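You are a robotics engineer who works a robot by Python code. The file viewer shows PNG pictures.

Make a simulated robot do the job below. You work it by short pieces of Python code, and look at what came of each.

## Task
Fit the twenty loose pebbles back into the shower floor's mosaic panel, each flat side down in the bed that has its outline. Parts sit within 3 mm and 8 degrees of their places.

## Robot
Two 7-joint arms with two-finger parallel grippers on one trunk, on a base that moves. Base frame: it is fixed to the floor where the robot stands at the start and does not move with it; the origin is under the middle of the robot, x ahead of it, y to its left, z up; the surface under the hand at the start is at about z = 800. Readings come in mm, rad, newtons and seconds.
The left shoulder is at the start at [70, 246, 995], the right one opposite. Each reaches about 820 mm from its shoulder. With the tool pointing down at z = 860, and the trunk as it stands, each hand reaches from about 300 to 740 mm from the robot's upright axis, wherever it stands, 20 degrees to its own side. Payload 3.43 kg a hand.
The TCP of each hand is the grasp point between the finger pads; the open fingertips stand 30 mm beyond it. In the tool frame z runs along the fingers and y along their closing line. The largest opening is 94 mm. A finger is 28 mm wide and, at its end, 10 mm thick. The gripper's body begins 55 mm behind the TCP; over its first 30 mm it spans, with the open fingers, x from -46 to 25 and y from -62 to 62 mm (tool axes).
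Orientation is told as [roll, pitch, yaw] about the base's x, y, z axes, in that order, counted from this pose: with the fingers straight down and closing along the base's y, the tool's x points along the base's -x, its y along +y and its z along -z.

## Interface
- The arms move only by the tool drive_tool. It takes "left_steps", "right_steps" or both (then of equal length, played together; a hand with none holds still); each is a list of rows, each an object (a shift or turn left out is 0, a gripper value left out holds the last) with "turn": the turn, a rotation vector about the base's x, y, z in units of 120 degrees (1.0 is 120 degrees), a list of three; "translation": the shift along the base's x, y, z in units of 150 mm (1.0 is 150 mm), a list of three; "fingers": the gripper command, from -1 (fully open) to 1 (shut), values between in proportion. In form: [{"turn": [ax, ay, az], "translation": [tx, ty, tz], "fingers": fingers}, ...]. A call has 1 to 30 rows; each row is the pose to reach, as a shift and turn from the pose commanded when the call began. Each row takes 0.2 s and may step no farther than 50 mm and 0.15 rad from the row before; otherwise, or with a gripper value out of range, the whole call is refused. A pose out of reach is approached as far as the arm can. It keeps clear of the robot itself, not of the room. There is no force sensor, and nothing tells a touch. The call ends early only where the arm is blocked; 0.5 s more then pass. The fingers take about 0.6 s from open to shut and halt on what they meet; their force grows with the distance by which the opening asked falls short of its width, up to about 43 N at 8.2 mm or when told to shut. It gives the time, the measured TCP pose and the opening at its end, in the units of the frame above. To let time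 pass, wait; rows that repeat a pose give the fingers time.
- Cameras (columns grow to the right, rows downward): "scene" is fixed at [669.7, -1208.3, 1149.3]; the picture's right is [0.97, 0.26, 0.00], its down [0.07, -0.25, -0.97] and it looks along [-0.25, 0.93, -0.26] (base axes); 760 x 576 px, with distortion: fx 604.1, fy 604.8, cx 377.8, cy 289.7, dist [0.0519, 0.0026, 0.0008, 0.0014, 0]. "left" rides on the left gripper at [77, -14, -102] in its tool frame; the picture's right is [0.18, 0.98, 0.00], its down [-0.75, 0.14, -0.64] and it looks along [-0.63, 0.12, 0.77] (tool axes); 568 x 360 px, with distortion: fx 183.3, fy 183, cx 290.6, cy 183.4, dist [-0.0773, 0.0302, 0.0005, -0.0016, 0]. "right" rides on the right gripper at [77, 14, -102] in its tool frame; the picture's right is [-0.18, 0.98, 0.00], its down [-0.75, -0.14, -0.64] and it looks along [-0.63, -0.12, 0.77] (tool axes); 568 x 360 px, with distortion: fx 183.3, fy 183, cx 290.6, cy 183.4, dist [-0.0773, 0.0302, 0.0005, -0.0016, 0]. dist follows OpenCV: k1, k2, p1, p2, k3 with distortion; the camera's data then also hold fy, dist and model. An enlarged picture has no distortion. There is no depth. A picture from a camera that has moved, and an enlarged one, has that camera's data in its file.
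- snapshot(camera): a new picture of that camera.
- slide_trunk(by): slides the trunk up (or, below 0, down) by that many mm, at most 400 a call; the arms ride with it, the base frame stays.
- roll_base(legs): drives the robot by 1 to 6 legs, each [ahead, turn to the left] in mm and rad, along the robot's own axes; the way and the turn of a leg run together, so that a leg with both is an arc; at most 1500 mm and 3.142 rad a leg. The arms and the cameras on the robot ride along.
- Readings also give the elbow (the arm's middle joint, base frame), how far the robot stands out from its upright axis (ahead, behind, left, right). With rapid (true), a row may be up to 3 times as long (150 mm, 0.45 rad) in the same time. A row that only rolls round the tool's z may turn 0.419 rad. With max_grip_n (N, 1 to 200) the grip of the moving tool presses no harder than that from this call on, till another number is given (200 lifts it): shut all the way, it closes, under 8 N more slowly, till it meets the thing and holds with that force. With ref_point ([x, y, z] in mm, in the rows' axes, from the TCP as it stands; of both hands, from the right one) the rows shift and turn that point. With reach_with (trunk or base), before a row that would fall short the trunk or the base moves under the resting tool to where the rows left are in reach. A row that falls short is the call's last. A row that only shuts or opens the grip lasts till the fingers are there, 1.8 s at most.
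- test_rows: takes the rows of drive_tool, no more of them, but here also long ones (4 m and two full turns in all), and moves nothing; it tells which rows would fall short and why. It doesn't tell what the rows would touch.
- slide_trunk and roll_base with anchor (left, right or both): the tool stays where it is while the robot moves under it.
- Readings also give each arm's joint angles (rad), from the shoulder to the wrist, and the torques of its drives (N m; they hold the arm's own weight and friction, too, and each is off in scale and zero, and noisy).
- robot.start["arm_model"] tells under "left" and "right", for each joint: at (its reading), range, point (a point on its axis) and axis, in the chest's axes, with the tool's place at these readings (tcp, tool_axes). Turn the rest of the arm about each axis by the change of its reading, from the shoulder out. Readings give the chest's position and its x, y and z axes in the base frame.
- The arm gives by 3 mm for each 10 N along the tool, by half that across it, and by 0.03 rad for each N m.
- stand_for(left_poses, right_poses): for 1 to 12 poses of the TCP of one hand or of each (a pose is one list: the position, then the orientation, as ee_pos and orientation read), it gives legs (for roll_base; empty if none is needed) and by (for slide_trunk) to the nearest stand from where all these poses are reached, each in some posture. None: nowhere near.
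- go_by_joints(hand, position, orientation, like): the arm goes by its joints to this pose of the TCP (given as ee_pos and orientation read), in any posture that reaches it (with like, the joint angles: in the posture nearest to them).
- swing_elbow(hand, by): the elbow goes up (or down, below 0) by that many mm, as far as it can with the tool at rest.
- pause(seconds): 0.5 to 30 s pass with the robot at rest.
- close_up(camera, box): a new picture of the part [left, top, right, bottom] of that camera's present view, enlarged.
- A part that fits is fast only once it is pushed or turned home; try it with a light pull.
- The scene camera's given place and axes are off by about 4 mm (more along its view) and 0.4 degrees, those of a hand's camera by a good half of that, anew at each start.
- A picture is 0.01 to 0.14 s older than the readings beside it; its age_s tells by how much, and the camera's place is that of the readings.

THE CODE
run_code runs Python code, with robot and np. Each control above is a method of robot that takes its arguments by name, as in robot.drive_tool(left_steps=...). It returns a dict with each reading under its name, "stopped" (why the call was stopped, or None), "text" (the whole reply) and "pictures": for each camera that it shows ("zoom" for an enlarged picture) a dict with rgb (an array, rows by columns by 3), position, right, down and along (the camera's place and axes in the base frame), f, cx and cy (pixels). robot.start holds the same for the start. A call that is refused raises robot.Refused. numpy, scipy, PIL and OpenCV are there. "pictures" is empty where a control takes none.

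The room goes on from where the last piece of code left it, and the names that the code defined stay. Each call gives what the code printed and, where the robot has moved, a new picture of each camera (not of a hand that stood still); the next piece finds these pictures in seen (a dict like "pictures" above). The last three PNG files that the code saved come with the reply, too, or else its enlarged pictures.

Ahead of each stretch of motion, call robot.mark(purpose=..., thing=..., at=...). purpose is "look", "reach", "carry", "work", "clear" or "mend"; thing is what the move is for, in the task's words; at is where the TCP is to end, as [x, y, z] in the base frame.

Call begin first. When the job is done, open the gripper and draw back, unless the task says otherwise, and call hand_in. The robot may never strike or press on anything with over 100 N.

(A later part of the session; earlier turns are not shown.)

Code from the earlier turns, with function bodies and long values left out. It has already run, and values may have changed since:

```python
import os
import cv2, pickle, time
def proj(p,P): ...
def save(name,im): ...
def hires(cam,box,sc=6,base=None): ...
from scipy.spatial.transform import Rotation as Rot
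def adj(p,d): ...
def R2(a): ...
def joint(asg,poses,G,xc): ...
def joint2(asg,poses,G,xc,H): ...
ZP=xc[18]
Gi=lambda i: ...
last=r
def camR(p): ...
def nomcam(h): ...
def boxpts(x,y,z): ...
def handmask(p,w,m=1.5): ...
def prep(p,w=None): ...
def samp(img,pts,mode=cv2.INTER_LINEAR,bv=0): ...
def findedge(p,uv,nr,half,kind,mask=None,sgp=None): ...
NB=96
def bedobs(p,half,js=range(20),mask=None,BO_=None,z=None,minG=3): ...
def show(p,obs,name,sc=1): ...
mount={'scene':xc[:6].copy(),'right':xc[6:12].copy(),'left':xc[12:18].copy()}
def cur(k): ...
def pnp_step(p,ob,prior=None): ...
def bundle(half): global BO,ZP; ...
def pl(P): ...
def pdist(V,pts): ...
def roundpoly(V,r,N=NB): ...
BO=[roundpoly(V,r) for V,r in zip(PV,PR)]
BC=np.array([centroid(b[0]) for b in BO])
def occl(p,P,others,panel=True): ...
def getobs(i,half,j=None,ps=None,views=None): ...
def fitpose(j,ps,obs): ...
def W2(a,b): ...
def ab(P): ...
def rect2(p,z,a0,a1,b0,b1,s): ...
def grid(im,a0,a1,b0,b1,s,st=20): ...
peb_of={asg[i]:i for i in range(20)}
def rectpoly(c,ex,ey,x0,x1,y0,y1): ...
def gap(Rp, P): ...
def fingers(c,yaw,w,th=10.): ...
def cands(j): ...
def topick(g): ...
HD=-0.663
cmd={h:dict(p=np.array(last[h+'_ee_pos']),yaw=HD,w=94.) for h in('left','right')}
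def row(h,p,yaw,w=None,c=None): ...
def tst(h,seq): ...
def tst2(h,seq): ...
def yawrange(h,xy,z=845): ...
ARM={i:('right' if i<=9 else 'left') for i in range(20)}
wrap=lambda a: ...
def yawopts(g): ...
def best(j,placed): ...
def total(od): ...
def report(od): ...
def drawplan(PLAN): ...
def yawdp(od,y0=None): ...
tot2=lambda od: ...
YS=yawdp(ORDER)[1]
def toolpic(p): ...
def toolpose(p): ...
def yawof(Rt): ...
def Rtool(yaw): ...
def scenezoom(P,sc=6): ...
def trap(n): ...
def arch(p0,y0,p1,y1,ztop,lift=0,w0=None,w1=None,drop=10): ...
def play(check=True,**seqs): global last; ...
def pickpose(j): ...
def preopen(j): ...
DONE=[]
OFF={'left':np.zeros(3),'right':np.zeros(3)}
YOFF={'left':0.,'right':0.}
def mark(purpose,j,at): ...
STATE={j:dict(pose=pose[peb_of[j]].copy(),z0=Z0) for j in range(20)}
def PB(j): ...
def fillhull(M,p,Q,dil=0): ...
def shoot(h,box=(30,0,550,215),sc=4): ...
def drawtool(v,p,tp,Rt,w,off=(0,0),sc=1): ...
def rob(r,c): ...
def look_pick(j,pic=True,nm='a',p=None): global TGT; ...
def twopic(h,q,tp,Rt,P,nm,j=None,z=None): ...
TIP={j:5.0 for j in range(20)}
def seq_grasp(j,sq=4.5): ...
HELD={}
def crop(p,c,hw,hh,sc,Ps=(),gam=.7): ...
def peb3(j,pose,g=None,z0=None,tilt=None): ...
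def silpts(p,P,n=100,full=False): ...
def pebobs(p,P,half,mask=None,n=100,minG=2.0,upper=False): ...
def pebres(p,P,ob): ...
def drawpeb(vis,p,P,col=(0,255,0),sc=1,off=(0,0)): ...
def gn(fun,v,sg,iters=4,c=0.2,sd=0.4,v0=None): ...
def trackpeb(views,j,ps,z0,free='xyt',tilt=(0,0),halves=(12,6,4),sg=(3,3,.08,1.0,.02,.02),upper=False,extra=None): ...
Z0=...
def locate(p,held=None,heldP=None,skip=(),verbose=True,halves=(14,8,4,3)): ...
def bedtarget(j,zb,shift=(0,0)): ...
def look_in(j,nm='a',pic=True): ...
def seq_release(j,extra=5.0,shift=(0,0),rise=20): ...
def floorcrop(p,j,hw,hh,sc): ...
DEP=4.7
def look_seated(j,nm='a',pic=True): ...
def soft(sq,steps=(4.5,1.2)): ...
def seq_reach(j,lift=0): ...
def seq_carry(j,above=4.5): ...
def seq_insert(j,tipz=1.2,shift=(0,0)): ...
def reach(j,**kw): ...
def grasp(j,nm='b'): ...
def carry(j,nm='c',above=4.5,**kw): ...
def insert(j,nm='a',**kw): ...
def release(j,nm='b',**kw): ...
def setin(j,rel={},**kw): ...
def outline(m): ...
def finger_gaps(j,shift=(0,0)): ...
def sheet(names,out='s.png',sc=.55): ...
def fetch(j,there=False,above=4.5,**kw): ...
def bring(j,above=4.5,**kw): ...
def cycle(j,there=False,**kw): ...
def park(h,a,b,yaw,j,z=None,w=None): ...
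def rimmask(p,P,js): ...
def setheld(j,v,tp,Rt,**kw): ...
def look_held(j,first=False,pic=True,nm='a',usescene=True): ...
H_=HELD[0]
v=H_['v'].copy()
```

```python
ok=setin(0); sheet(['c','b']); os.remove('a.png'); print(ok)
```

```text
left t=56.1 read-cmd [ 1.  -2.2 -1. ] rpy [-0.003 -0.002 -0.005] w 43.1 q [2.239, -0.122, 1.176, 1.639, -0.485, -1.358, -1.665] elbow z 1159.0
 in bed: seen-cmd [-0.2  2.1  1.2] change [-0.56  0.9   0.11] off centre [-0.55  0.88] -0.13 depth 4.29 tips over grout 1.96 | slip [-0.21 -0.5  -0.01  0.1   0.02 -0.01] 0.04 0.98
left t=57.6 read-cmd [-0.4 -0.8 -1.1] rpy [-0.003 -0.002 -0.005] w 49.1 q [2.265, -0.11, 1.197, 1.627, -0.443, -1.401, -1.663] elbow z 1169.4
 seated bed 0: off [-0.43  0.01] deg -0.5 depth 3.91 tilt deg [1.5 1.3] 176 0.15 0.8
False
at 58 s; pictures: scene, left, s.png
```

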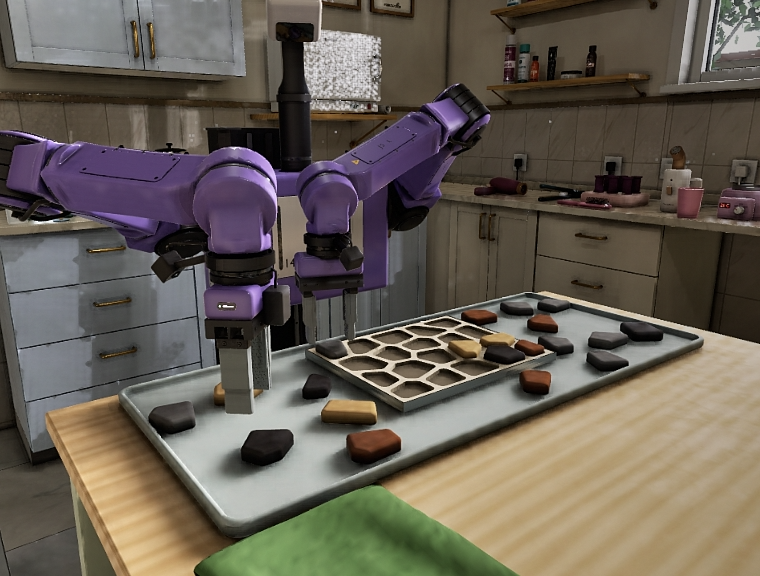

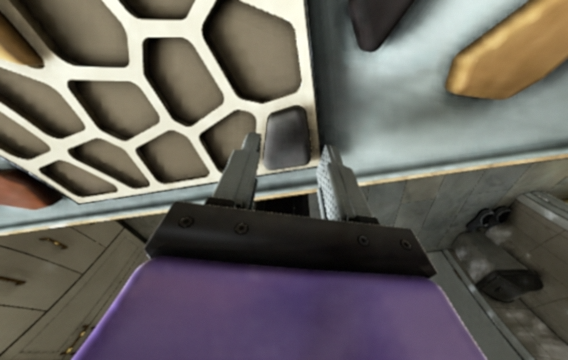

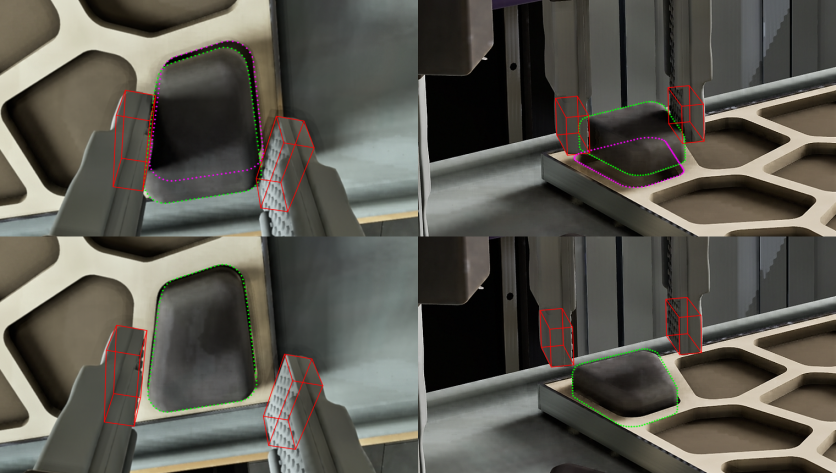

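```python
def look_seated(j,nm='a',pic=True,big=False):
    h=ARM[peb_of[j]]; HELD.pop(j,None); P=peb3(j,np.r_[BC[j],0],z0=ZP-DEP)
    q=locate(shoot(h),held=j,heldP=P[P[:,2]>ZP],verbose=False); tp,Rt=toolpose(q)
    z=scenezoom(np.r_[BC[j],ZP+10]); w=last[h+'_gripper_width']
    for s in(-1,1): fillhull(z['mask'],z,boxpts((-15,15),(s*(w/2-.5),s*(w/2+11.5)),(-50,30.5))@Rt.T+tp,1)
    v=np.r_[BC[j],0,ZP-DEP,0,0]; js=[m for m in range(20) if np.linalg.norm(BC[m]-BC[j])<90]
    for halves in((6,),(4,),(3,)):
        P=peb3(j,v[:3],z0=v[3],tilt=v[4:]); Pv=P[P[:,2]>ZP]
        v,inf=trackpeb([rimmask(q,Pv,js),rimmask(z,Pv,js)],j,v[:3],v[3],'xytzr',tilt=v[4:],halves=halves,sg=(1,1,.04,1.5,.03,.03),upper=ZP+.7)
    print(f' seated bed {j}: off',(v[:2]-BC[j]).round(2),'deg',np.degrees(v[2]).round(1),'depth',(ZP-v[3]).round(2),'tilt deg',np.degrees(v[4:]).round(1),'sd',inf['sd'][3].round(2),np.degrees(inf['sd'][4:]).round(1),inf['n'],inf['med'],inf['inl'])
    ok=abs(ZP-v[3]-DEP)<0.7 and np.degrees(np.hypot(*v[4:]))<1.6 and inf['inl']>.6
    STATE[j]=dict(pose=v[:3],z0=ZP-DEP) if ok else dict(pose=v[:3],z0=v[3],tilt=v[4:])
    if ok and j not in DONE: DONE.append(j)
    if pic: twopic(h,q,tp,Rt,inf['P'],nm,None,z)
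    if big:
        P=peb3(j,v[:3],z0=ZP-DEP); save(nm+'.png',np.hstack([crop(q,proj(q,P.mean(0)),130,150,2.6,[P]),crop(z,proj(z,P.mean(0)),130,100,3.9,[P])]))
    return ok
print(look_seated(0,big=True))
```

```text
seated bed 0: off [-0.72  0.97] deg -0.1 depth 4.92 tilt deg [0.4 0.1] sd 0.16 [0.4 0.5] 132 0.03 0.93
True
at 58 s; pictures: a.png
```

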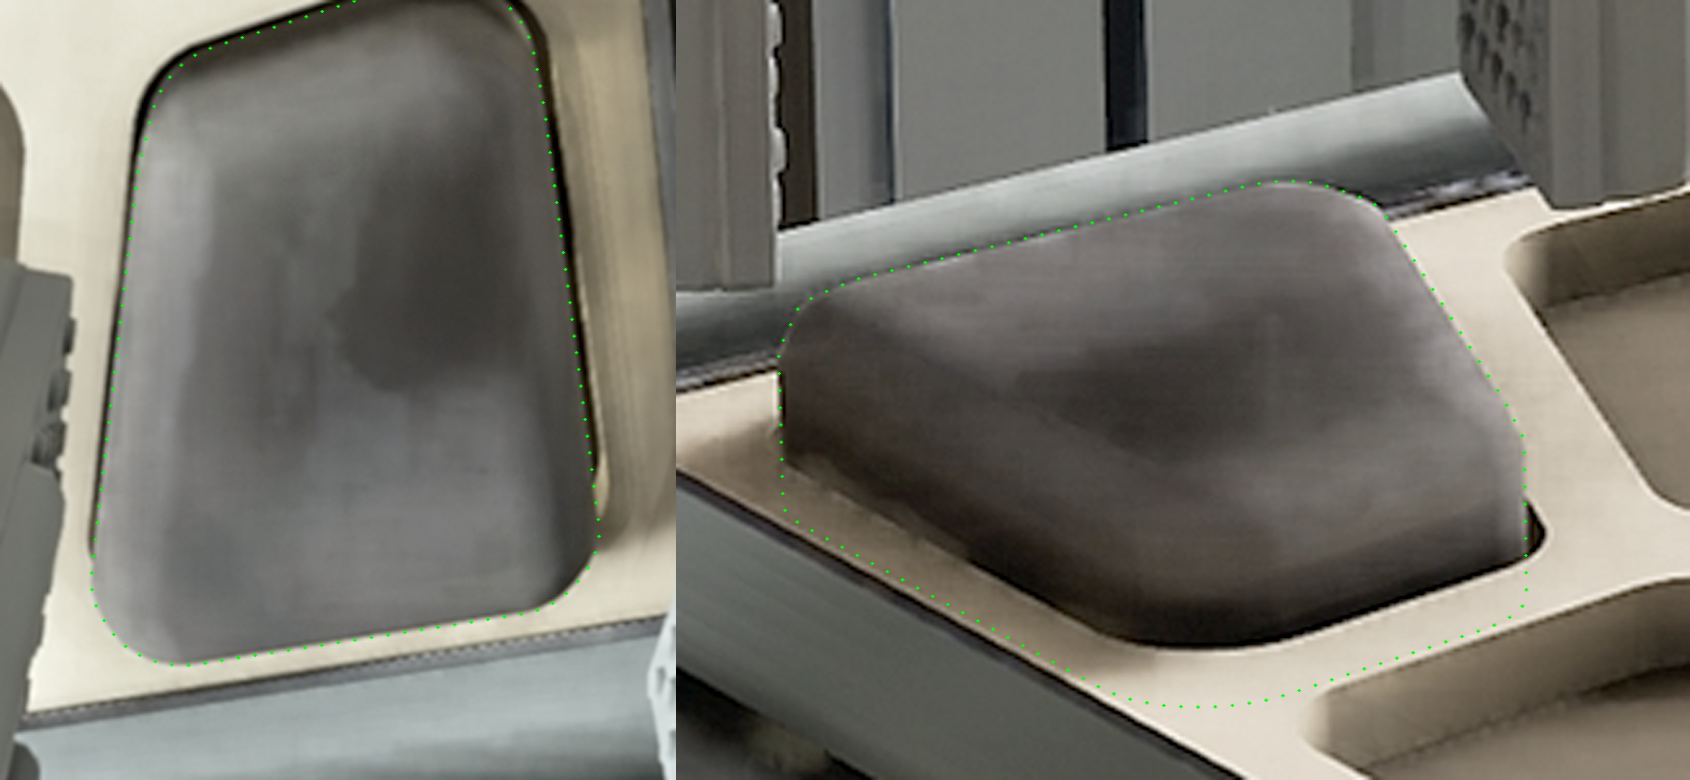

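```python
OFF['left']=np.array([-0.3,1.2,0.3]); YOFF['left']=-0.003; _=reach(4)
c,y=pickpose(4); print(ab(np.vstack(fingers(c,y,cmd['left']['w'],10.3))).round(1))
```

```text
left t=60.9 read-cmd [ 0.5  0.9 -0.6] rpy [ 0.    -0.001 -0.002] w 59.0 q [2.697, 1.592, 0.634, 2.201, -0.723, -2.155, -1.15] elbow z 994.2
 cam fix [-1.7  0.4  0.2] [-0.0003  0.0006 -0.0006] bed pts 0 med px None pebbles 4 med px 0.58
 seen-cmd [-1.2 -0.3 -0.4] yaw -0.0005 tilt [-0.0021  0.0008] seen-read [-1.8 -1.1  0.2] | pebble shift [ 0.016 -0.024  0.003] {'n': 93, 'med': 0.09, 'inl': 0.88}
[[349.2 -34.7]
 [333.  -57.5]
 [324.6 -51.6]
 [340.7 -28.7]
 [405.6 -74.4]
 [389.5 -97.3]
 [381.1 -91.4]
 [397.2 -68.5]]
at 61 s; pictures: scene, left, a.png
```

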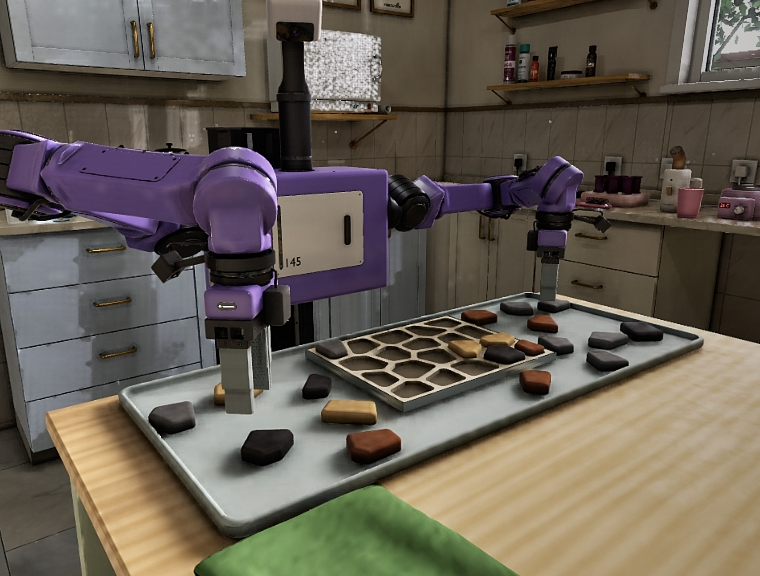

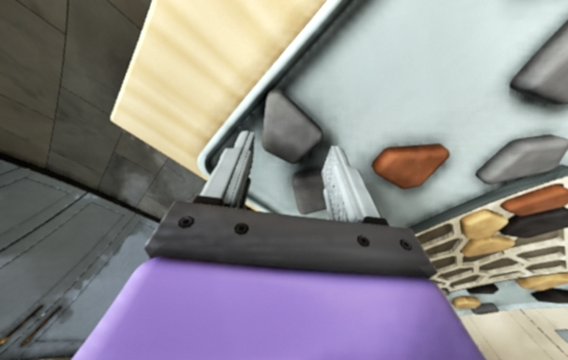

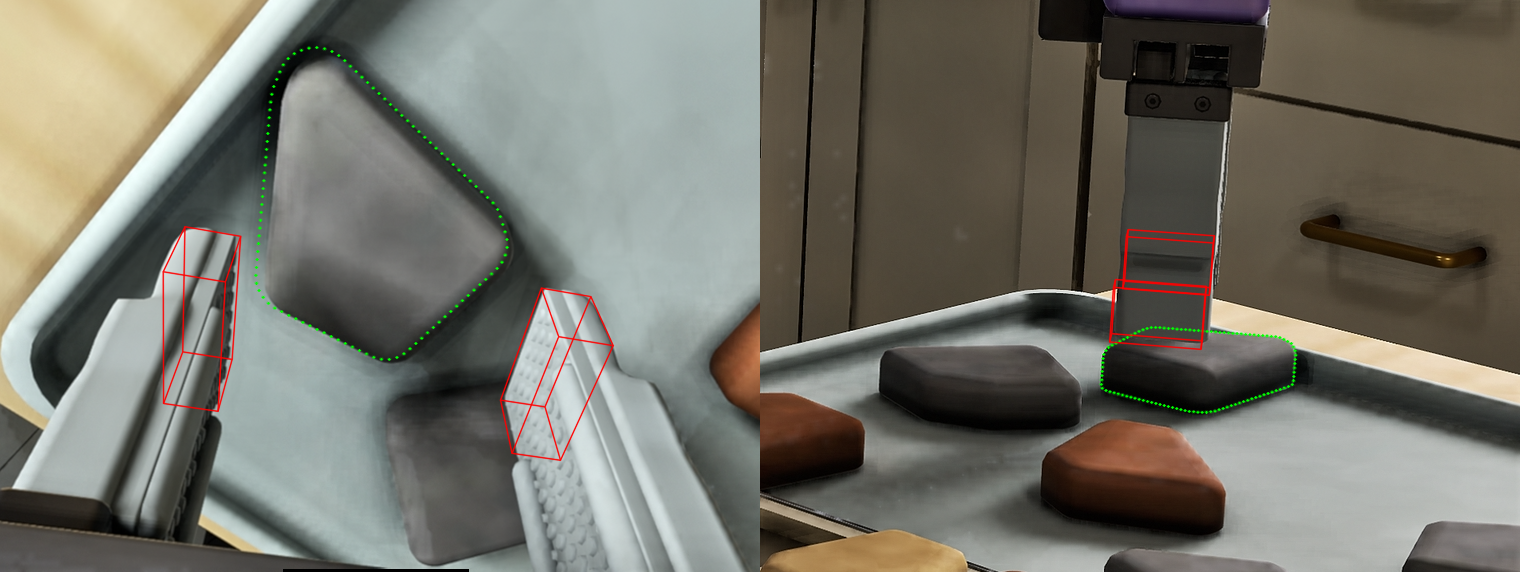

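```python
def findedge(p,uv,nr,half,kind,mask=None,sgp=None):
    ts=np.arange(-half-4.5,half+4.6,0.5); pts=uv[:,None]+ts[None,:,None]*nr[:,None]
    pr=samp(p['lab'],pts); mk=samp(p['mask'] if mask is None else mask,pts[:,np.abs(ts)<=min(half,5)+1],cv2.INTER_NEAREST,1).max(1)>0
    d=(pr[:,4:]-pr[:,:-4])/2; tt=ts[2:-2]
    if kind=='bed': gsc=d[:,6:-6,0]
    else:
        e=d[:,6:-6]-0.5*(d[:,:-12]+d[:,12:]); g0=d[:,6:-6]; W_=np.array([1,3,3.])
        n0=np.sqrt((g0**2*W_).sum(-1)); gsc=np.maximum(0,(e*g0*W_).sum(-1)/(n0+1e-6))*0.85+0.15*n0
    tt=tt[6:-6]
    pk=np.zeros(gsc.shape,bool); pk[:,1:-1]=(gsc[:,1:-1]>=gsc[:,:-2])&(gsc[:,1:-1]>gsc[:,2:])
    wgt=np.exp(-.5*(tt/(sgp or half))**2); k=np.argmax(np.where(pk,gsc*wgt,-1),1); k=np.clip(k,1,len(tt)-2); ii=np.arange(len(k))
    a,b,c=gsc[ii,k-1],gsc[ii,k],gsc[ii,k+1]; off=tt[k]+0.5*np.clip(0.5*(a-c)/np.minimum(a-2*b+c,-1e-6),-1,1)
    return off,b,(~mk)&pk[ii,k]
_po=pebobs
def pebobs(p,P,half,mask=None,n=100,minG=1.0,upper=False): return _po(p,P,half,mask,n,minG,upper)
def shoot(h,box=(30,0,550,215),sc=4):
    p=hires(h,box,sc); prep(p,last[h+'_gripper_width']+1.0); p=adj(p,mount[h])
    tp,Rt=toolpose(p); d=cmd[h]['p']+OFF0[h]-tp
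    if np.linalg.norm(d)<6: p['position']=p['position']+0.75*d     # the commanded place is the steadier guess
    return p
OFF0={'left':np.array([-0.2,1.2,0.4]),'right':np.array([0.,2.3,1.3])}
s0=STATE[4]['pose'].copy(); q,tp,Rt=look_pick(4)
save('b.png',crop(q,proj(q,PB(4).mean(0)),180,180,2.6,[PB(4)]))
```

```text
cam fix [-1.1 -0.1 -0.9] [-0.0001  0.0002  0.0009] bed pts 0 med px None pebbles 5 med px 0.45
 seen-cmd [0.2 1.6 0.8] yaw -0.0018 tilt [-0.0018  0.0002] seen-read [-0.3  0.7  1.4] | pebble shift [-0.044 -0.018 -0.002] {'n': 136, 'med': 0.05, 'inl': 0.95}
at 61 s; pictures: a.png, b.png
```

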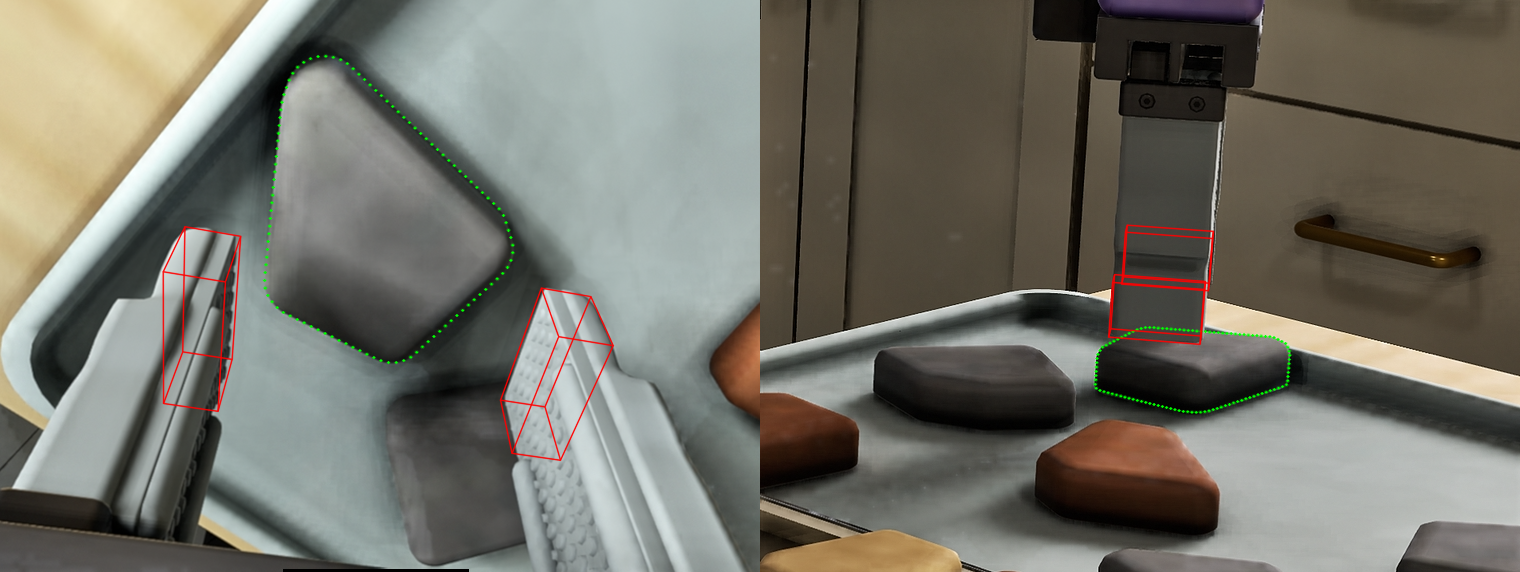

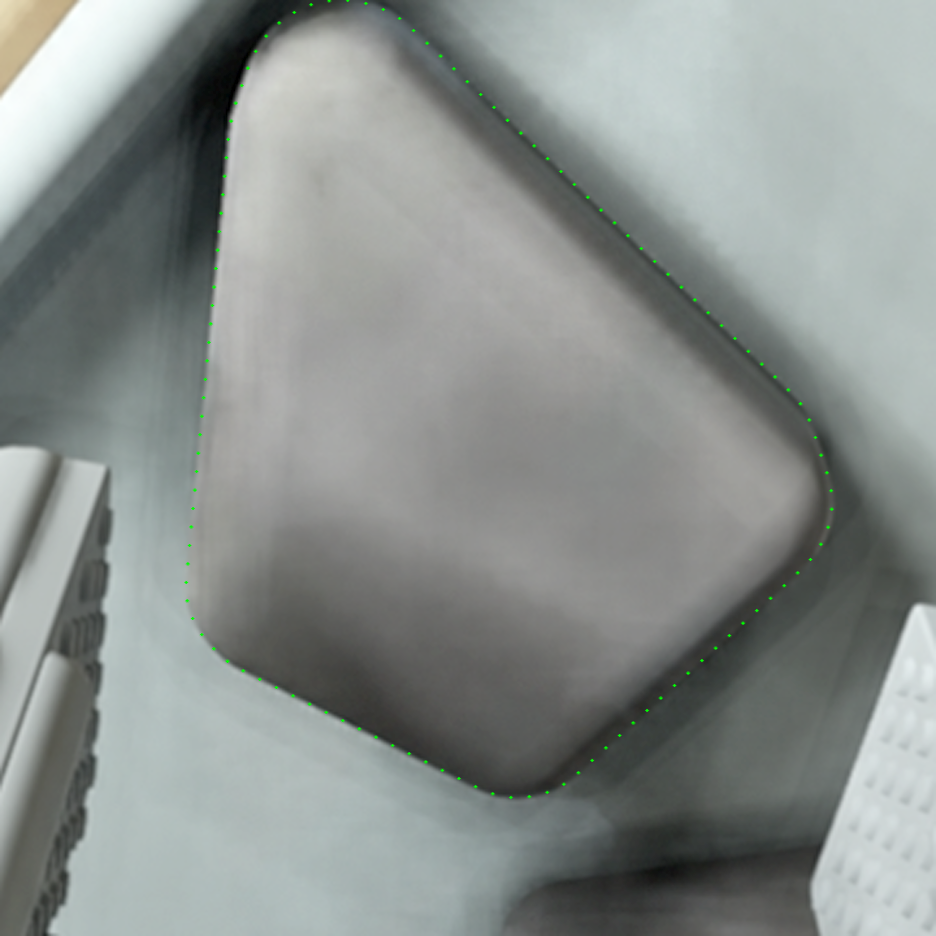

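```python
cycle(4,there=True)
```

```text
cam fix [-1.1 -0.1 -0.9] [-0.0001  0.0003  0.0008] bed pts 0 med px None pebbles 5 med px 0.43
 seen-cmd [0.2 1.5 0.8] yaw -0.0018 tilt [-0.0018  0.0002] seen-read [-0.4  0.7  1.4] | pebble shift [-0.021 -0.02  -0.   ] {'n': 135, 'med': 0.05, 'inl': 0.96}
left t=62.8 read-cmd [ 1.5 -0.2 -0.9] rpy [-0.001 -0.003 -0.001] w 51.0 q [2.669, 1.609, 0.6, 2.217, -0.803, -2.094, -1.183] elbow z 991.9
 width 51.0 model 51.8
 cam fix [-0.7  0.3  0.3] [-0.0002  0.      0.0001] bed pts 0 med px None pebbles 3 med px 0.73
 seen-cmd [-0.5  1.3  0.4] change [-0.6 -0.2 -0.3] tilt [-0.0024  0.0008] | pebble-pred [ 0.267 -0.122 -0.005  0.007] {'n': 104, 'med': 0.08, 'inl': 0.93}
   tip above pebble bottom 5.18 bottom-grout -12.76 to bed [-186.39 -186.17] 176.4
left t=68.7 read-cmd [-0.6 -0.8  0.4] rpy [-0.002 -0.006 -0.002] w 51.0 q [2.714, 0.457, 0.658, 2.265, -0.492, -1.103, 1.908] elbow z 1230.9
 cam fix [ 0.2  0.9 -0.5] [0.001  0.0011 0.0008] bed pts 424 med px 0.12 pebbles 1 med px 0.16
 seen-cmd [-0.4  1.5  1.6] change [0.1 0.1 1.1] tilt [ 0.0036 -0.0014] | pebble-pred [ 0.09   0.056 -0.001  0.142] {'n': 103, 'med': 0.07, 'inl': 1.0}
   with scene: diff [ 0.043  0.026 -0.002  0.063  0.007 -0.002] {'n': 172, 'med': 0.08, 'inl': 0.92}
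   tip above pebble bottom 5.05 bottom-grout 5.77 to bed [-0.2  -0.15] -0.06
 finger gaps [30. 30.]
left t=69.9 read-cmd [-0.8  0.7  0.1] rpy [-0.002 -0.006 -0.001] w 51.0 q [2.698, 0.447, 0.646, 2.271, -0.518, -1.072, 1.906] elbow z 1228.5
 in bed: seen-cmd [0.1 2.2 2. ] change [0.55 0.75 0.44] off centre [0.52 0.77] 0.07 depth 3.4 tips over grout 1.64 | slip [-0.09 -0.14  0.01  0.21  0.02 -0.  ] 0.03 0.98
left t=71.6 read-cmd [ 1.4 -0.6 -0.1] rpy [ 0.    -0.004 -0.001] w 57.2 q [2.74, 0.461, 0.661, 2.255, -0.449, -1.136, 1.894] elbow z 1230.3
 seated bed 4: off [0.  0.6] deg 0.8 depth 4.04 tilt deg [1.2 2.6] sd 0.11 [0.9 0.5] 95 0.11 0.93
CHECK 5 done
at 72 s; pictures: scene, left, s.png
```

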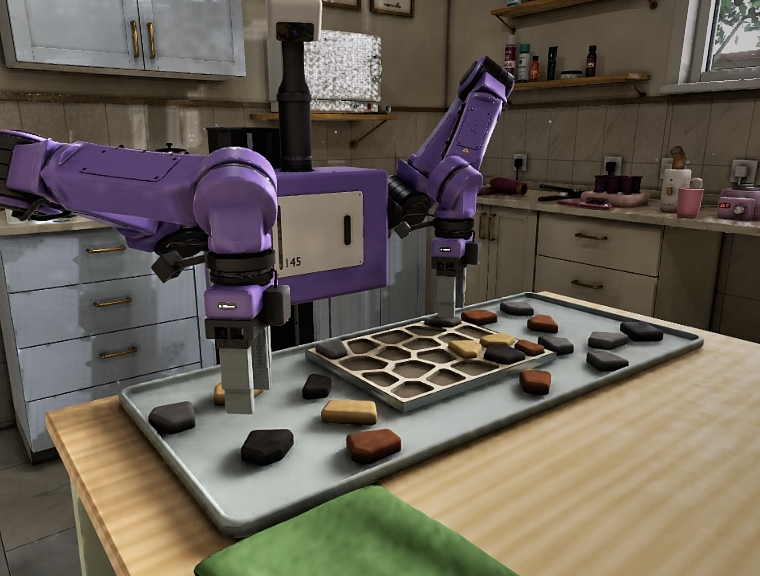

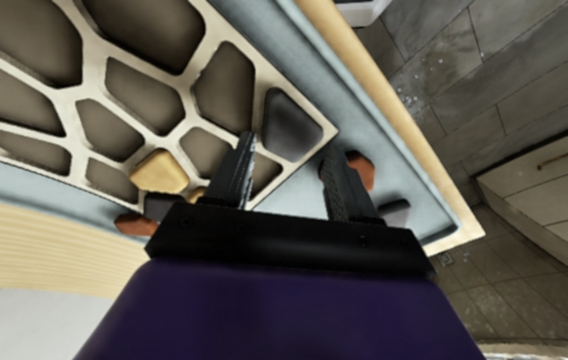

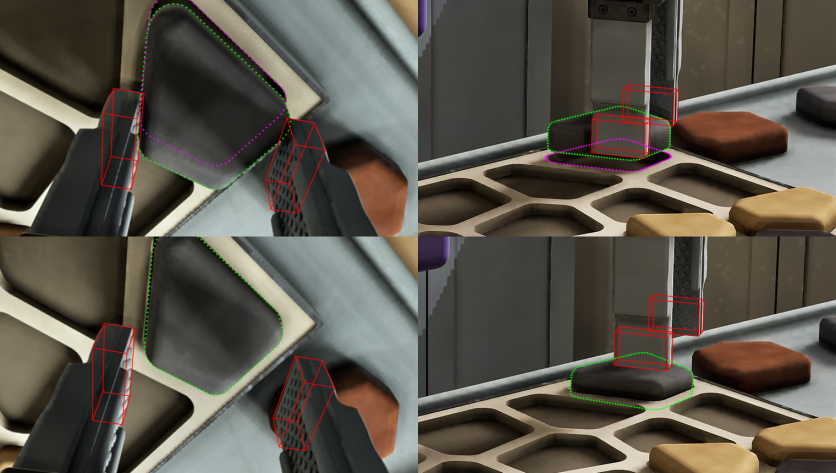

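```python
j=4; print(look_seated(4,big=False,pic=False))
q=locate(shoot('left',sc=5),held=4,heldP=PB(4),verbose=False); z=scenezoom(np.r_[BC[4],ZP+5])
P=peb3(4,np.r_[BC[4]+[.5,.75],0.0],z0=ZP-DEP)
save('a.png',crop(z,proj(z,P.mean(0)),130,65,6,[P],gam=.5)); save('b.png',crop(q,proj(q,P.mean(0)),190,200,2.6,[P],gam=.5))
```

```text
seated bed 4: off [0.01 0.6 ] deg 0.9 depth 4.04 tilt deg [1.3 2.6] sd 0.11 [1.  0.5] 95 0.1 0.93
False
at 72 s; pictures: a.png, b.png
```

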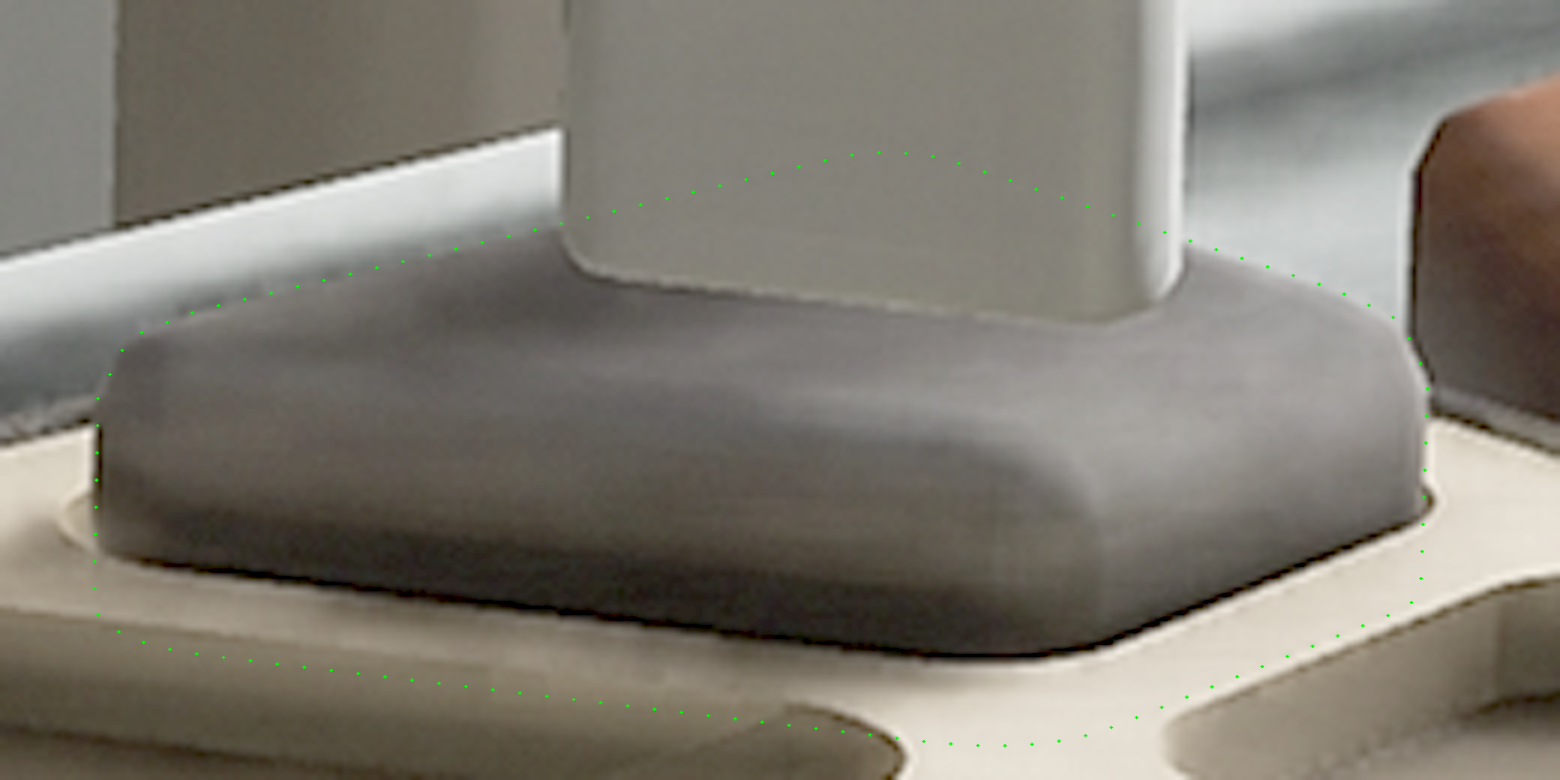

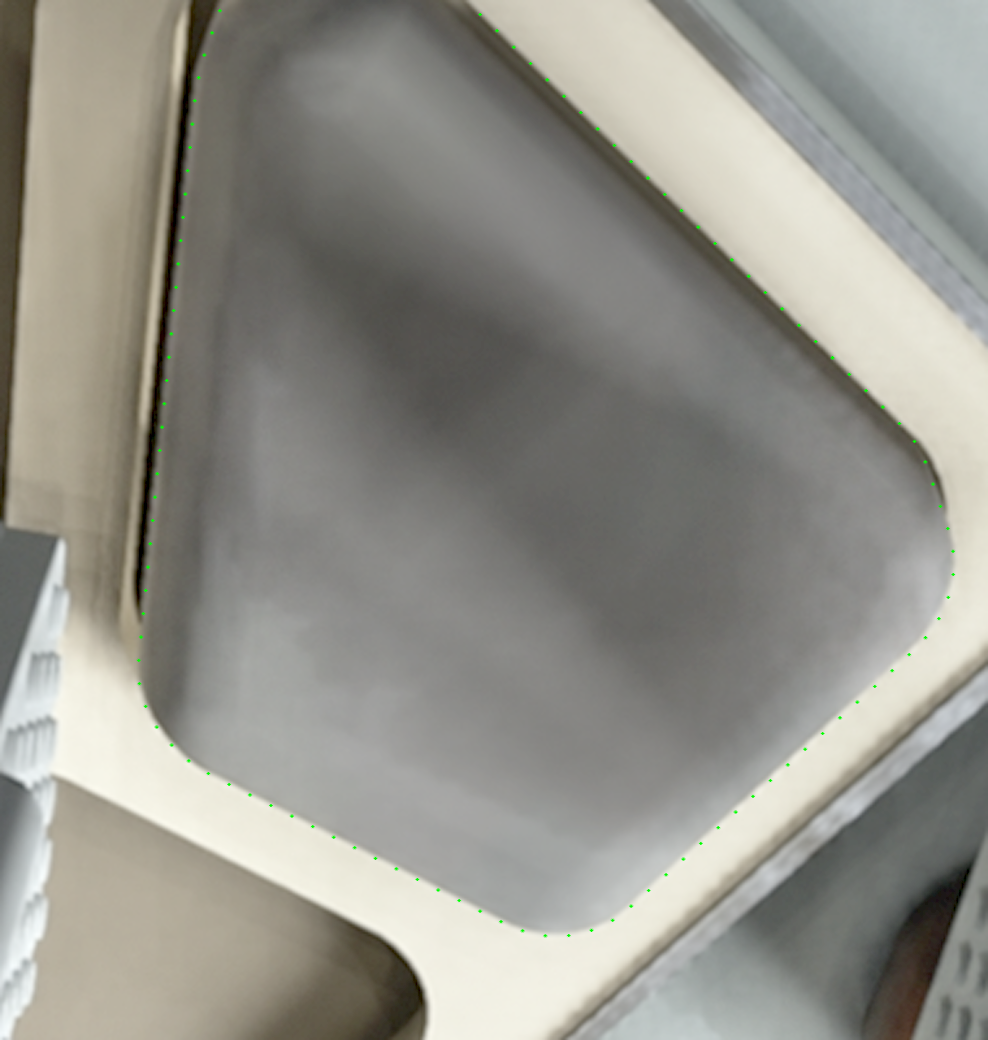

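```python
INB={4:np.r_[BC[4]+[.5,.75],0.0]}
def look_in(j,nm='a',pic=True):
    h=ARM[peb_of[j]]; p=shoot(h); rel=HELD[j]
    def pred(tp,Rt):
        c=tp+Rt@rel['c']; Rp=Rt@rel['R']; th=np.arctan2(Rp[1,0],Rp[0,0]); return np.r_[c[:2],th],c[2]
    ps,z0=pred(*toolpose(p)); q=locate(p,held=j,heldP=peb3(j,ps,z0=z0),verbose=False); tp,Rt=toolpose(q); ps,z0=pred(tp,Rt)
    P=peb3(j,ps,z0=z0); js=[m for m in range(20) if np.linalg.norm(BC[m]-BC[j])<90]
    v,inf=trackpeb([rimmask(q,P[P[:,2]>ZP],js)],j,ps,z0,'xytzr',halves=(5,4),sg=(.5,.5,.02,.5,.02,.02),upper=ZP+.5); INB[j]=ps
    print(' in bed: seen-cmd',(tp-cmd[h]['p']).round(1),'change',(tp-cmd[h]['p']-OFF[h]).round(2),'off centre',(ps[:2]-BC[j]).round(2),np.degrees(wrap(ps[2])).round(2),'depth',(ZP-z0).round(2),'tips over grout',(tp[2]-30-ZP).round(2),'| slip',(v-np.r_[ps,z0,0,0]).round(2),inf['med'],inf['inl'])
    if pic: twopic(h,q,tp,Rt,peb3(j,ps,z0=z0),nm,j)
    return ZP-z0,v-np.r_[ps,z0,0,0],tp-cmd[h]['p']-OFF[h]
def seatfit(j,views,ps):
    js=[m for m in range(20) if np.linalg.norm(BC[m]-BC[j])<90]; v=np.r_[ps,ZP-DEP,0,0]
    for free,halves in(('xyt',(4,)),('xyt',(3,)),('xytzr',(3,2.5))):
        P=peb3(j,v[:3],z0=v[3],tilt=v[4:]); Pv=P[P[:,2]>ZP]
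        v,inf=trackpeb([rimmask(p,Pv,js) for p in views],j,v[:3],v[3],free,tilt=v[4:],halves=halves,sg=(.6,.6,.02,1.0,.02,.02),upper=ZP+.7)
        if free=='xyt': v0,inf0=v,inf
    print(f' seated bed {j}: off',(v0[:2]-BC[j]).round(2),'deg',np.degrees(v0[2]).round(1),'level fit',inf0['n'],inf0['med'],inf0['inl'],'| free: depth',(ZP-v[3]).round(2),'tilt',np.degrees(v[4:]).round(1),inf['med'],inf['inl'])
    return v0,inf0,v,inf
def look_seated(j,nm='a',pic=True):
    h=ARM[peb_of[j]]; HELD.pop(j,None); P=peb3(j,INB[j],z0=ZP-DEP)
    q=locate(shoot(h),held=j,heldP=P[P[:,2]>ZP],verbose=False); tp,Rt=toolpose(q)
    z=scenezoom(np.r_[BC[j],ZP+10]); w=last[h+'_gripper_width']
    for s in(-1,1): fillhull(z['mask'],z,boxpts((-15,15),(s*(w/2-.5),s*(w/2+11.5)),(-50,30.5))@Rt.T+tp,1)
    v0,inf0,v,inf=seatfit(j,[q,z],INB[j])
    ok=abs(ZP-v[3]-DEP)<0.6 and np.degrees(np.hypot(*v[4:]))<1.6 and inf0['inl']>.75
    STATE[j]=dict(pose=v0[:3],z0=ZP-DEP)
    if ok and j not in DONE: DONE.append(j)
    if pic: twopic(h,q,tp,Rt,inf0['P'],nm,None,z)
    return ok
ok=look_seated(4,pic=False); print(ok)
if ok: cycle(2)
```

```text
seated bed 4: off [0.36 0.67] deg 0.1 level fit 111 0.02 0.94 | free: depth 4.83 tilt [0.2 0.3] 0.03 0.98
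True
left t=74.3 read-cmd [-0.3 -1.4  1.4] rpy [ 0.003  0.    -0.001] w 74.4 q [2.389, 0.62, 0.387, 1.393, -0.365, -1.428, 1.609] elbow z 1154.2
 cam fix [ 1.1  0.7 -0.7] [-0.0002  0.0005 -0.0004] bed pts 0 med px None pebbles 2 med px 0.48
 seen-cmd [-1.4  2.   1.7] yaw -0.0018 tilt [-0.0009  0.0028] seen-read [-1.1  3.4  0.4] | pebble shift [-0.018 -0.055  0.   ] {'n': 130, 'med': 0.08, 'inl': 0.92}
left t=75.9 read-cmd [-0.7 -0.4 -0.1] rpy [ 0.005  0.    -0.002] w 61.7 q [2.351, 0.618, 0.38, 1.395, -0.389, -1.374, 1.59] elbow z 1146.0
 width 61.7 model 62.2
 cam fix [ 0.5  0.5 -0.1] [-0.0001  0.0001 -0.    ] bed pts 0 med px None pebbles 1 med px 0.55
 seen-cmd [-0.6  1.6  0.9] change [ 0.9 -0.4 -0.8] tilt [-0.002   0.0041] | pebble-pred [ 0.281 -0.548 -0.002 -0.006] {'n': 71, 'med': 0.09, 'inl': 0.89}
   tip above pebble bottom 4.74 bottom-grout -12.77 to bed [-396.72 -153.14] -53.06
left t=79.6 read-cmd [-1.6 -0.7  1.1] rpy [-0.001 -0.003 -0.002] w 61.7 q [2.515, 0.155, 0.955, 2.023, -0.424, -1.141, 1.655] elbow z 1220.6
 cam fix [-0.2  0.8 -1.1] [-0.0001  0.0003 -0.    ] bed pts 183 med px 0.14 pebbles 4 med px 0.34
 seen-cmd [-0.7  0.8  2. ] change [-0.1 -0.8  1.1] tilt [ 0.0021 -0.0002] | pebble-pred [ 0.005 -0.128  0.002 -0.087] {'n': 85, 'med': 0.07, 'inl': 1.0}
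   with scene: diff [ 0.171 -0.059  0.001 -0.328  0.002 -0.001] {'n': 169, 'med': 0.05, 'inl': 0.93}
   tip above pebble bottom 4.81 bottom-grout 5.51 to bed [0.09 1.09] -0.22
 finger gaps [30. 30.]
left t=80.8 read-cmd [-1.6 -0.2 -0.7] rpy [-0.001 -0.003  0.002] w 61.7 q [2.506, 0.148, 0.942, 2.039, -0.449, -1.108, 1.653] elbow z 1217.6
 in bed: seen-cmd [-0.6  2.   1.7] change [ 0.04  1.16 -0.33] off centre [0.08 1.13] 0.19 depth 3.94 tips over grout 0.87 | slip [ 0.01  0.04  0.   -0.1  -0.    0.  ] 0.02 1.0
left t=82.1 read-cmd [-0.2  2.5  0.7] rpy [-0.001 -0.003  0.002] w 66.8 q [2.527, 0.182, 0.97, 2.032, -0.41, -1.173, 1.665] elbow z 1222.1
 seated bed 2: off [0.13 1.1 ] deg 0.1 level fit 135 0.1 0.85 | free: depth 4.85 tilt [ 0.1 -0.4] 0.06 0.85
OK 7 done
at 82 s; pictures: scene, left, s.png
```

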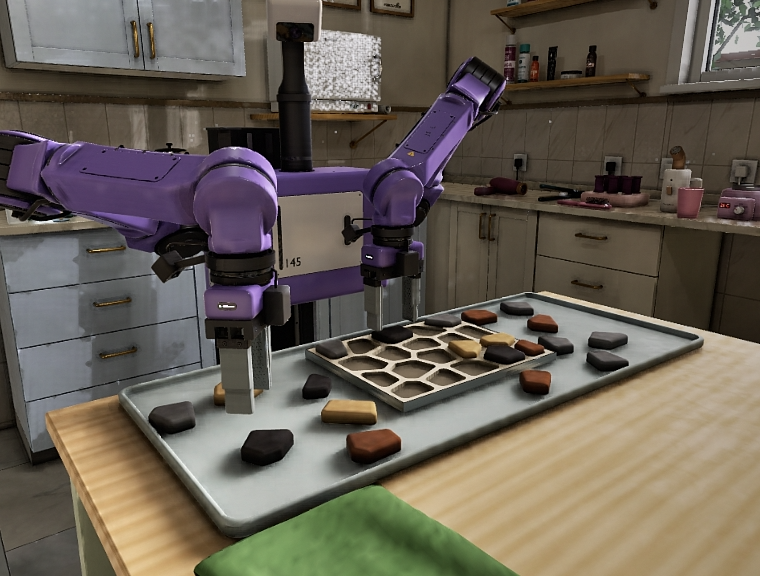

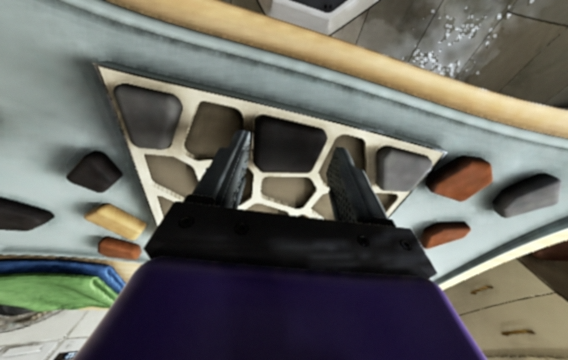

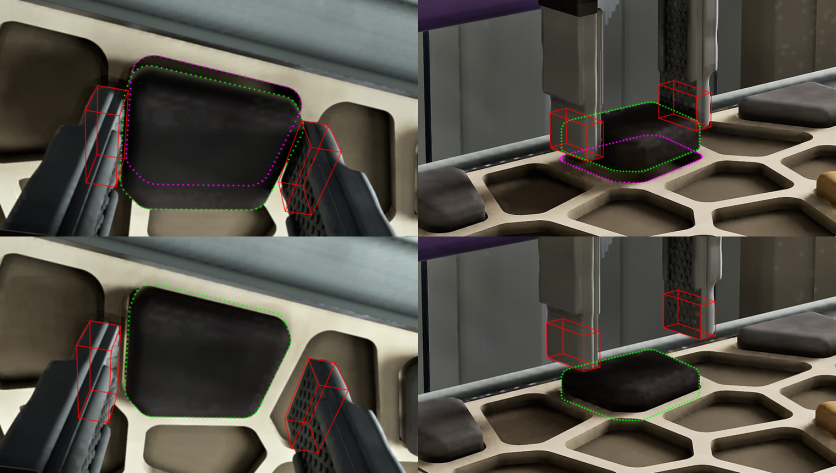

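```python
STEADY={'right':np.array([0,1.75]),'left':np.array([-0.2,2.5])}
def settle(h): return np.r_[-0.65*(OFF[h][:2]-STEADY[h]),0.15]
def seq_insert(j,tipz=1.2,shift=(0,0)):
    h=ARM[peb_of[j]]; H_=HELD[j]; t=H_['tp'][2]-30-H_['v'][3]; zb=max(ZP+tipz-t,ZP-DEP+0.3)
    p,y=bedtarget(j,zb,shift); p=p-settle(h); top=min(cmd[h]['p'][2],p[2]+(ZP-zb)+3.2)
    return [(np.r_[p[:2],top],y,None),(np.r_[p[:2],top-1.4],y,None),(np.r_[p[:2],(top-1.4+p[2])/2],y,None),(p,y,None)]
OFF0['left']=np.array([-0.4,1.7,1.1])
cycle(1)
```

```text
left t=84.9 read-cmd [ 0.2  0.9 -0.1] rpy [ 0.003 -0.001 -0.002] w 63.9 q [2.361, 0.538, 0.511, 1.482, -0.401, -1.401, 1.543] elbow z 1158.6
 cam fix [ 0.8  0.9 -0.1] [-0.0004  0.0009 -0.0005] bed pts 0 med px None pebbles 4 med px 0.35
 seen-cmd [-0.   2.6  1.8] yaw -0.003 tilt [0.0033 0.0058] seen-read [-0.2  1.7  1.9] | pebble shift [-0.001 -0.034 -0.002] {'n': 139, 'med': 0.06, 'inl': 1.0}
left t=86.7 read-cmd [2.1 0.8 1.5] rpy [-0.002 -0.002 -0.001] w 51.3 q [2.33, 0.534, 0.501, 1.492, -0.433, -1.337, 1.527] elbow z 1153.3
 width 51.3 model 52.2
 cam fix [ 0.4  0.7 -0.1] [0.0001 0.0003 0.0009] bed pts 0 med px None pebbles 3 med px 0.67
 seen-cmd [-0.   2.5  1.6] change [ 0.  -0.1 -0.3] tilt [ 0.0038 -0.0006] | pebble-pred [ 0.18  -0.185  0.001 -0.006] {'n': 97, 'med': 0.04, 'inl': 0.98}
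   tip above pebble bottom 5.24 bottom-grout -12.77 to bed [-373.34 -145.96] -112.64
left t=91.3 read-cmd [-0.1  0.6  0.6] rpy [-0.002  0.    -0.003] w 51.3 q [2.204, 0.087, 1.21, 1.815, -0.579, -1.407, 0.653] elbow z 1158.9
 cam fix [ 0.2  0.2 -0.6] [ 0.0003 -0.0005  0.0005] bed pts 473 med px 0.18 pebbles 2 med px 0.74
 seen-cmd [0.  1.3 1.4] change [ 0.  -1.2 -0.2] tilt [-0.0014  0.0013] | pebble-pred [-0.003  0.249 -0.    -0.035] {'n': 68, 'med': 0.02, 'inl': 1.0}
   with scene: diff [0.067 0.106 0.003 0.134 0.007 0.003] {'n': 154, 'med': 0.06, 'inl': 0.95}
   tip above pebble bottom 5.29 bottom-grout 4.24 to bed [-0.05  0.8 ] 0.12
 finger gaps [15.3  3.2]
left t=92.4 read-cmd [ 0.1 -0.9  1.3] rpy [-0.003 -0.001 -0.007] w 51.3 q [2.194, 0.08, 1.199, 1.82, -0.599, -1.386, 0.653] elbow z 1152.8
 in bed: seen-cmd [-0.4  1.2  1.7] change [-0.46 -0.04  0.29] off centre [-0.7  -0.56] -0.12 depth 3.95 tips over grout 1.34 | slip [-0.06 -0.01  0.    0.01  0.01 -0.  ] 0.04 1.0
left t=93.9 read-cmd [-0.1 -1.   1.8] rpy [-0.003 -0.001 -0.007] w 55.6 q [2.215, 0.093, 1.227, 1.806, -0.553, -1.435, 0.654] elbow z 1162.5
 seated bed 1: off [-0.54 -0.63] deg -0.3 level fit 99 0.03 0.99 | free: depth 4.78 tilt [ 0.2 -0.1] 0.04 0.99
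OK 8 done
at 94 s; pictures: scene, left, s.png
```

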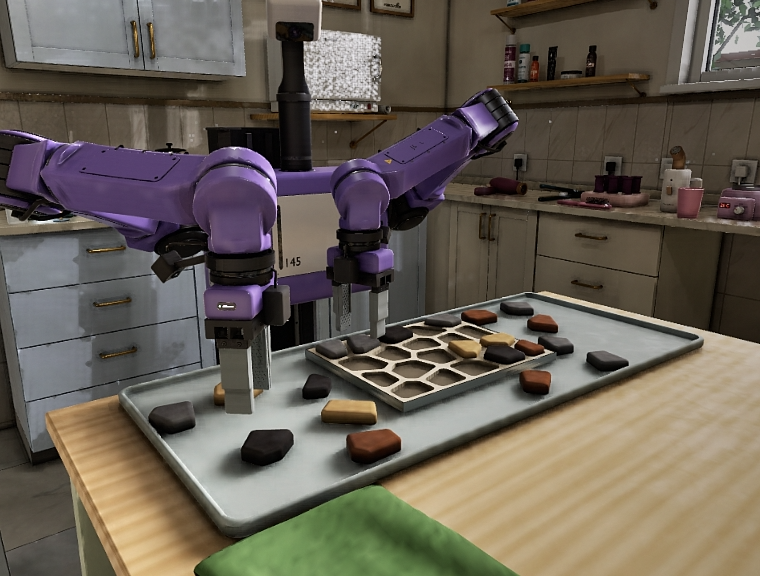

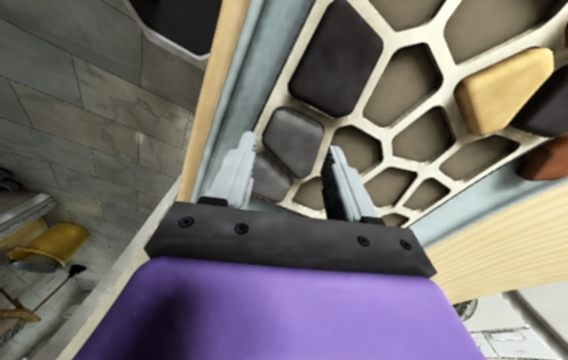

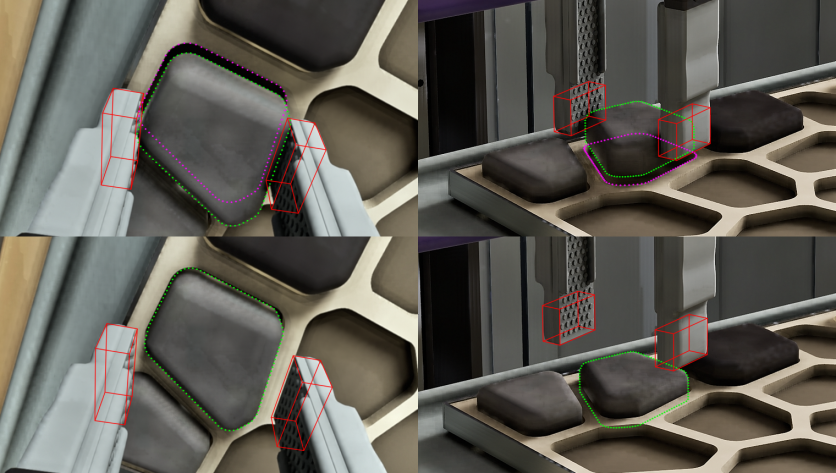

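```python
STEADY['left']=np.array([-0.3,2.1]); cycle(15)
```

```text
left t=96.8 read-cmd [ 0.  -0.6 -0.8] rpy [-0.006  0.002 -0.005] w 62.5 q [1.765, 0.171, 1.415, 0.988, -0.724, -1.923, -1.04] elbow z 1046.4
 cam fix [-1.3  0.7 -0.5] [ 0.0001 -0.0002 -0.0011] bed pts 64 med px 0.08 pebbles 4 med px 0.38
 seen-cmd [-0.8  2.   1.8] yaw -0.005 tilt [0.0028 0.0048] seen-read [-0.8  2.6  2.6] | pebble shift [-0.024 -0.007 -0.003] {'n': 139, 'med': 0.05, 'inl': 1.0}
left t=98.5 read-cmd [-0.5 -0.3 -0.3] rpy [-0.003 -0.004 -0.002] w 52.2 q [1.698, 0.178, 1.45, 0.995, -0.801, -1.897, -1.044] elbow z 1030.6
 width 52.2 model 52.9
 cam fix [-1.1  0.6  0.3] [ 0.0003  0.0006 -0.0011] bed pts 30 med px 0.14 pebbles 3 med px 0.62
 seen-cmd [-1.5  1.7  0.9] change [-0.7 -0.3 -0.9] tilt [-0.0022  0.0022] | pebble-pred [-0.028 -0.257  0.001 -0.004] {'n': 89, 'med': 0.03, 'inl': 1.0}
   tip above pebble bottom 4.56 bottom-grout -12.77 to bed [-155.96  -82.9 ] -33.42
left t=101.0 read-cmd [ 0.  -0.9  0.6] rpy [-0.002 -0.003 -0.001] w 52.1 q [1.719, -0.194, 1.52, 0.857, -0.766, -1.963, -1.353] elbow z 1031.9
 cam fix [-2.   1.   0.3] [ 0.0006 -0.0002  0.0007] bed pts 254 med px 0.11 pebbles 6 med px 0.37
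 seen-cmd [-0.5  3.3  1.3] change [1.  1.5 0.4] tilt [ 0.     -0.0004] | pebble-pred [ 0.06  -0.072  0.002  0.042] {'n': 83, 'med': 0.02, 'inl': 1.0}
   with scene: diff [-0.028 -0.048 -0.001  0.102  0.004  0.004] {'n': 165, 'med': 0.05, 'inl': 0.96}
   tip above pebble bottom 4.52 bottom-grout 4.92 to bed [-1.08 -1.35] -0.24
 finger gaps [30. 30.]
left t=102.1 read-cmd [ 0.2  0.5 -0.7] rpy [-0.002  0.    -0.005] w 52.1 q [1.707, -0.197, 1.511, 0.857, -0.78, -1.944, -1.368] elbow z 1031.3
 in bed: seen-cmd [-0.6  2.8  1.9] change [-0.04 -0.47  0.64] off centre [-0.13  0.29] -0.27 depth 2.83 tips over grout 1.69 | slip [-0.01 -0.03 -0.    0.01  0.    0.  ] 0.02 1.0
left t=103.7 read-cmd [0.4 0.2 0.2] rpy [ 0.    -0.002 -0.007] w 58.2 q [1.745, -0.204, 1.518, 0.84, -0.733, -1.981, -1.358] elbow z 1040.1
 seated bed 15: off [0.14 0.06] deg -0.1 level fit 106 0.05 1.0 | free: depth 4.95 tilt [ 0.4 -0.1] 0.04 1.0
OK 9 done
at 104 s; pictures: scene, left, s.png
```

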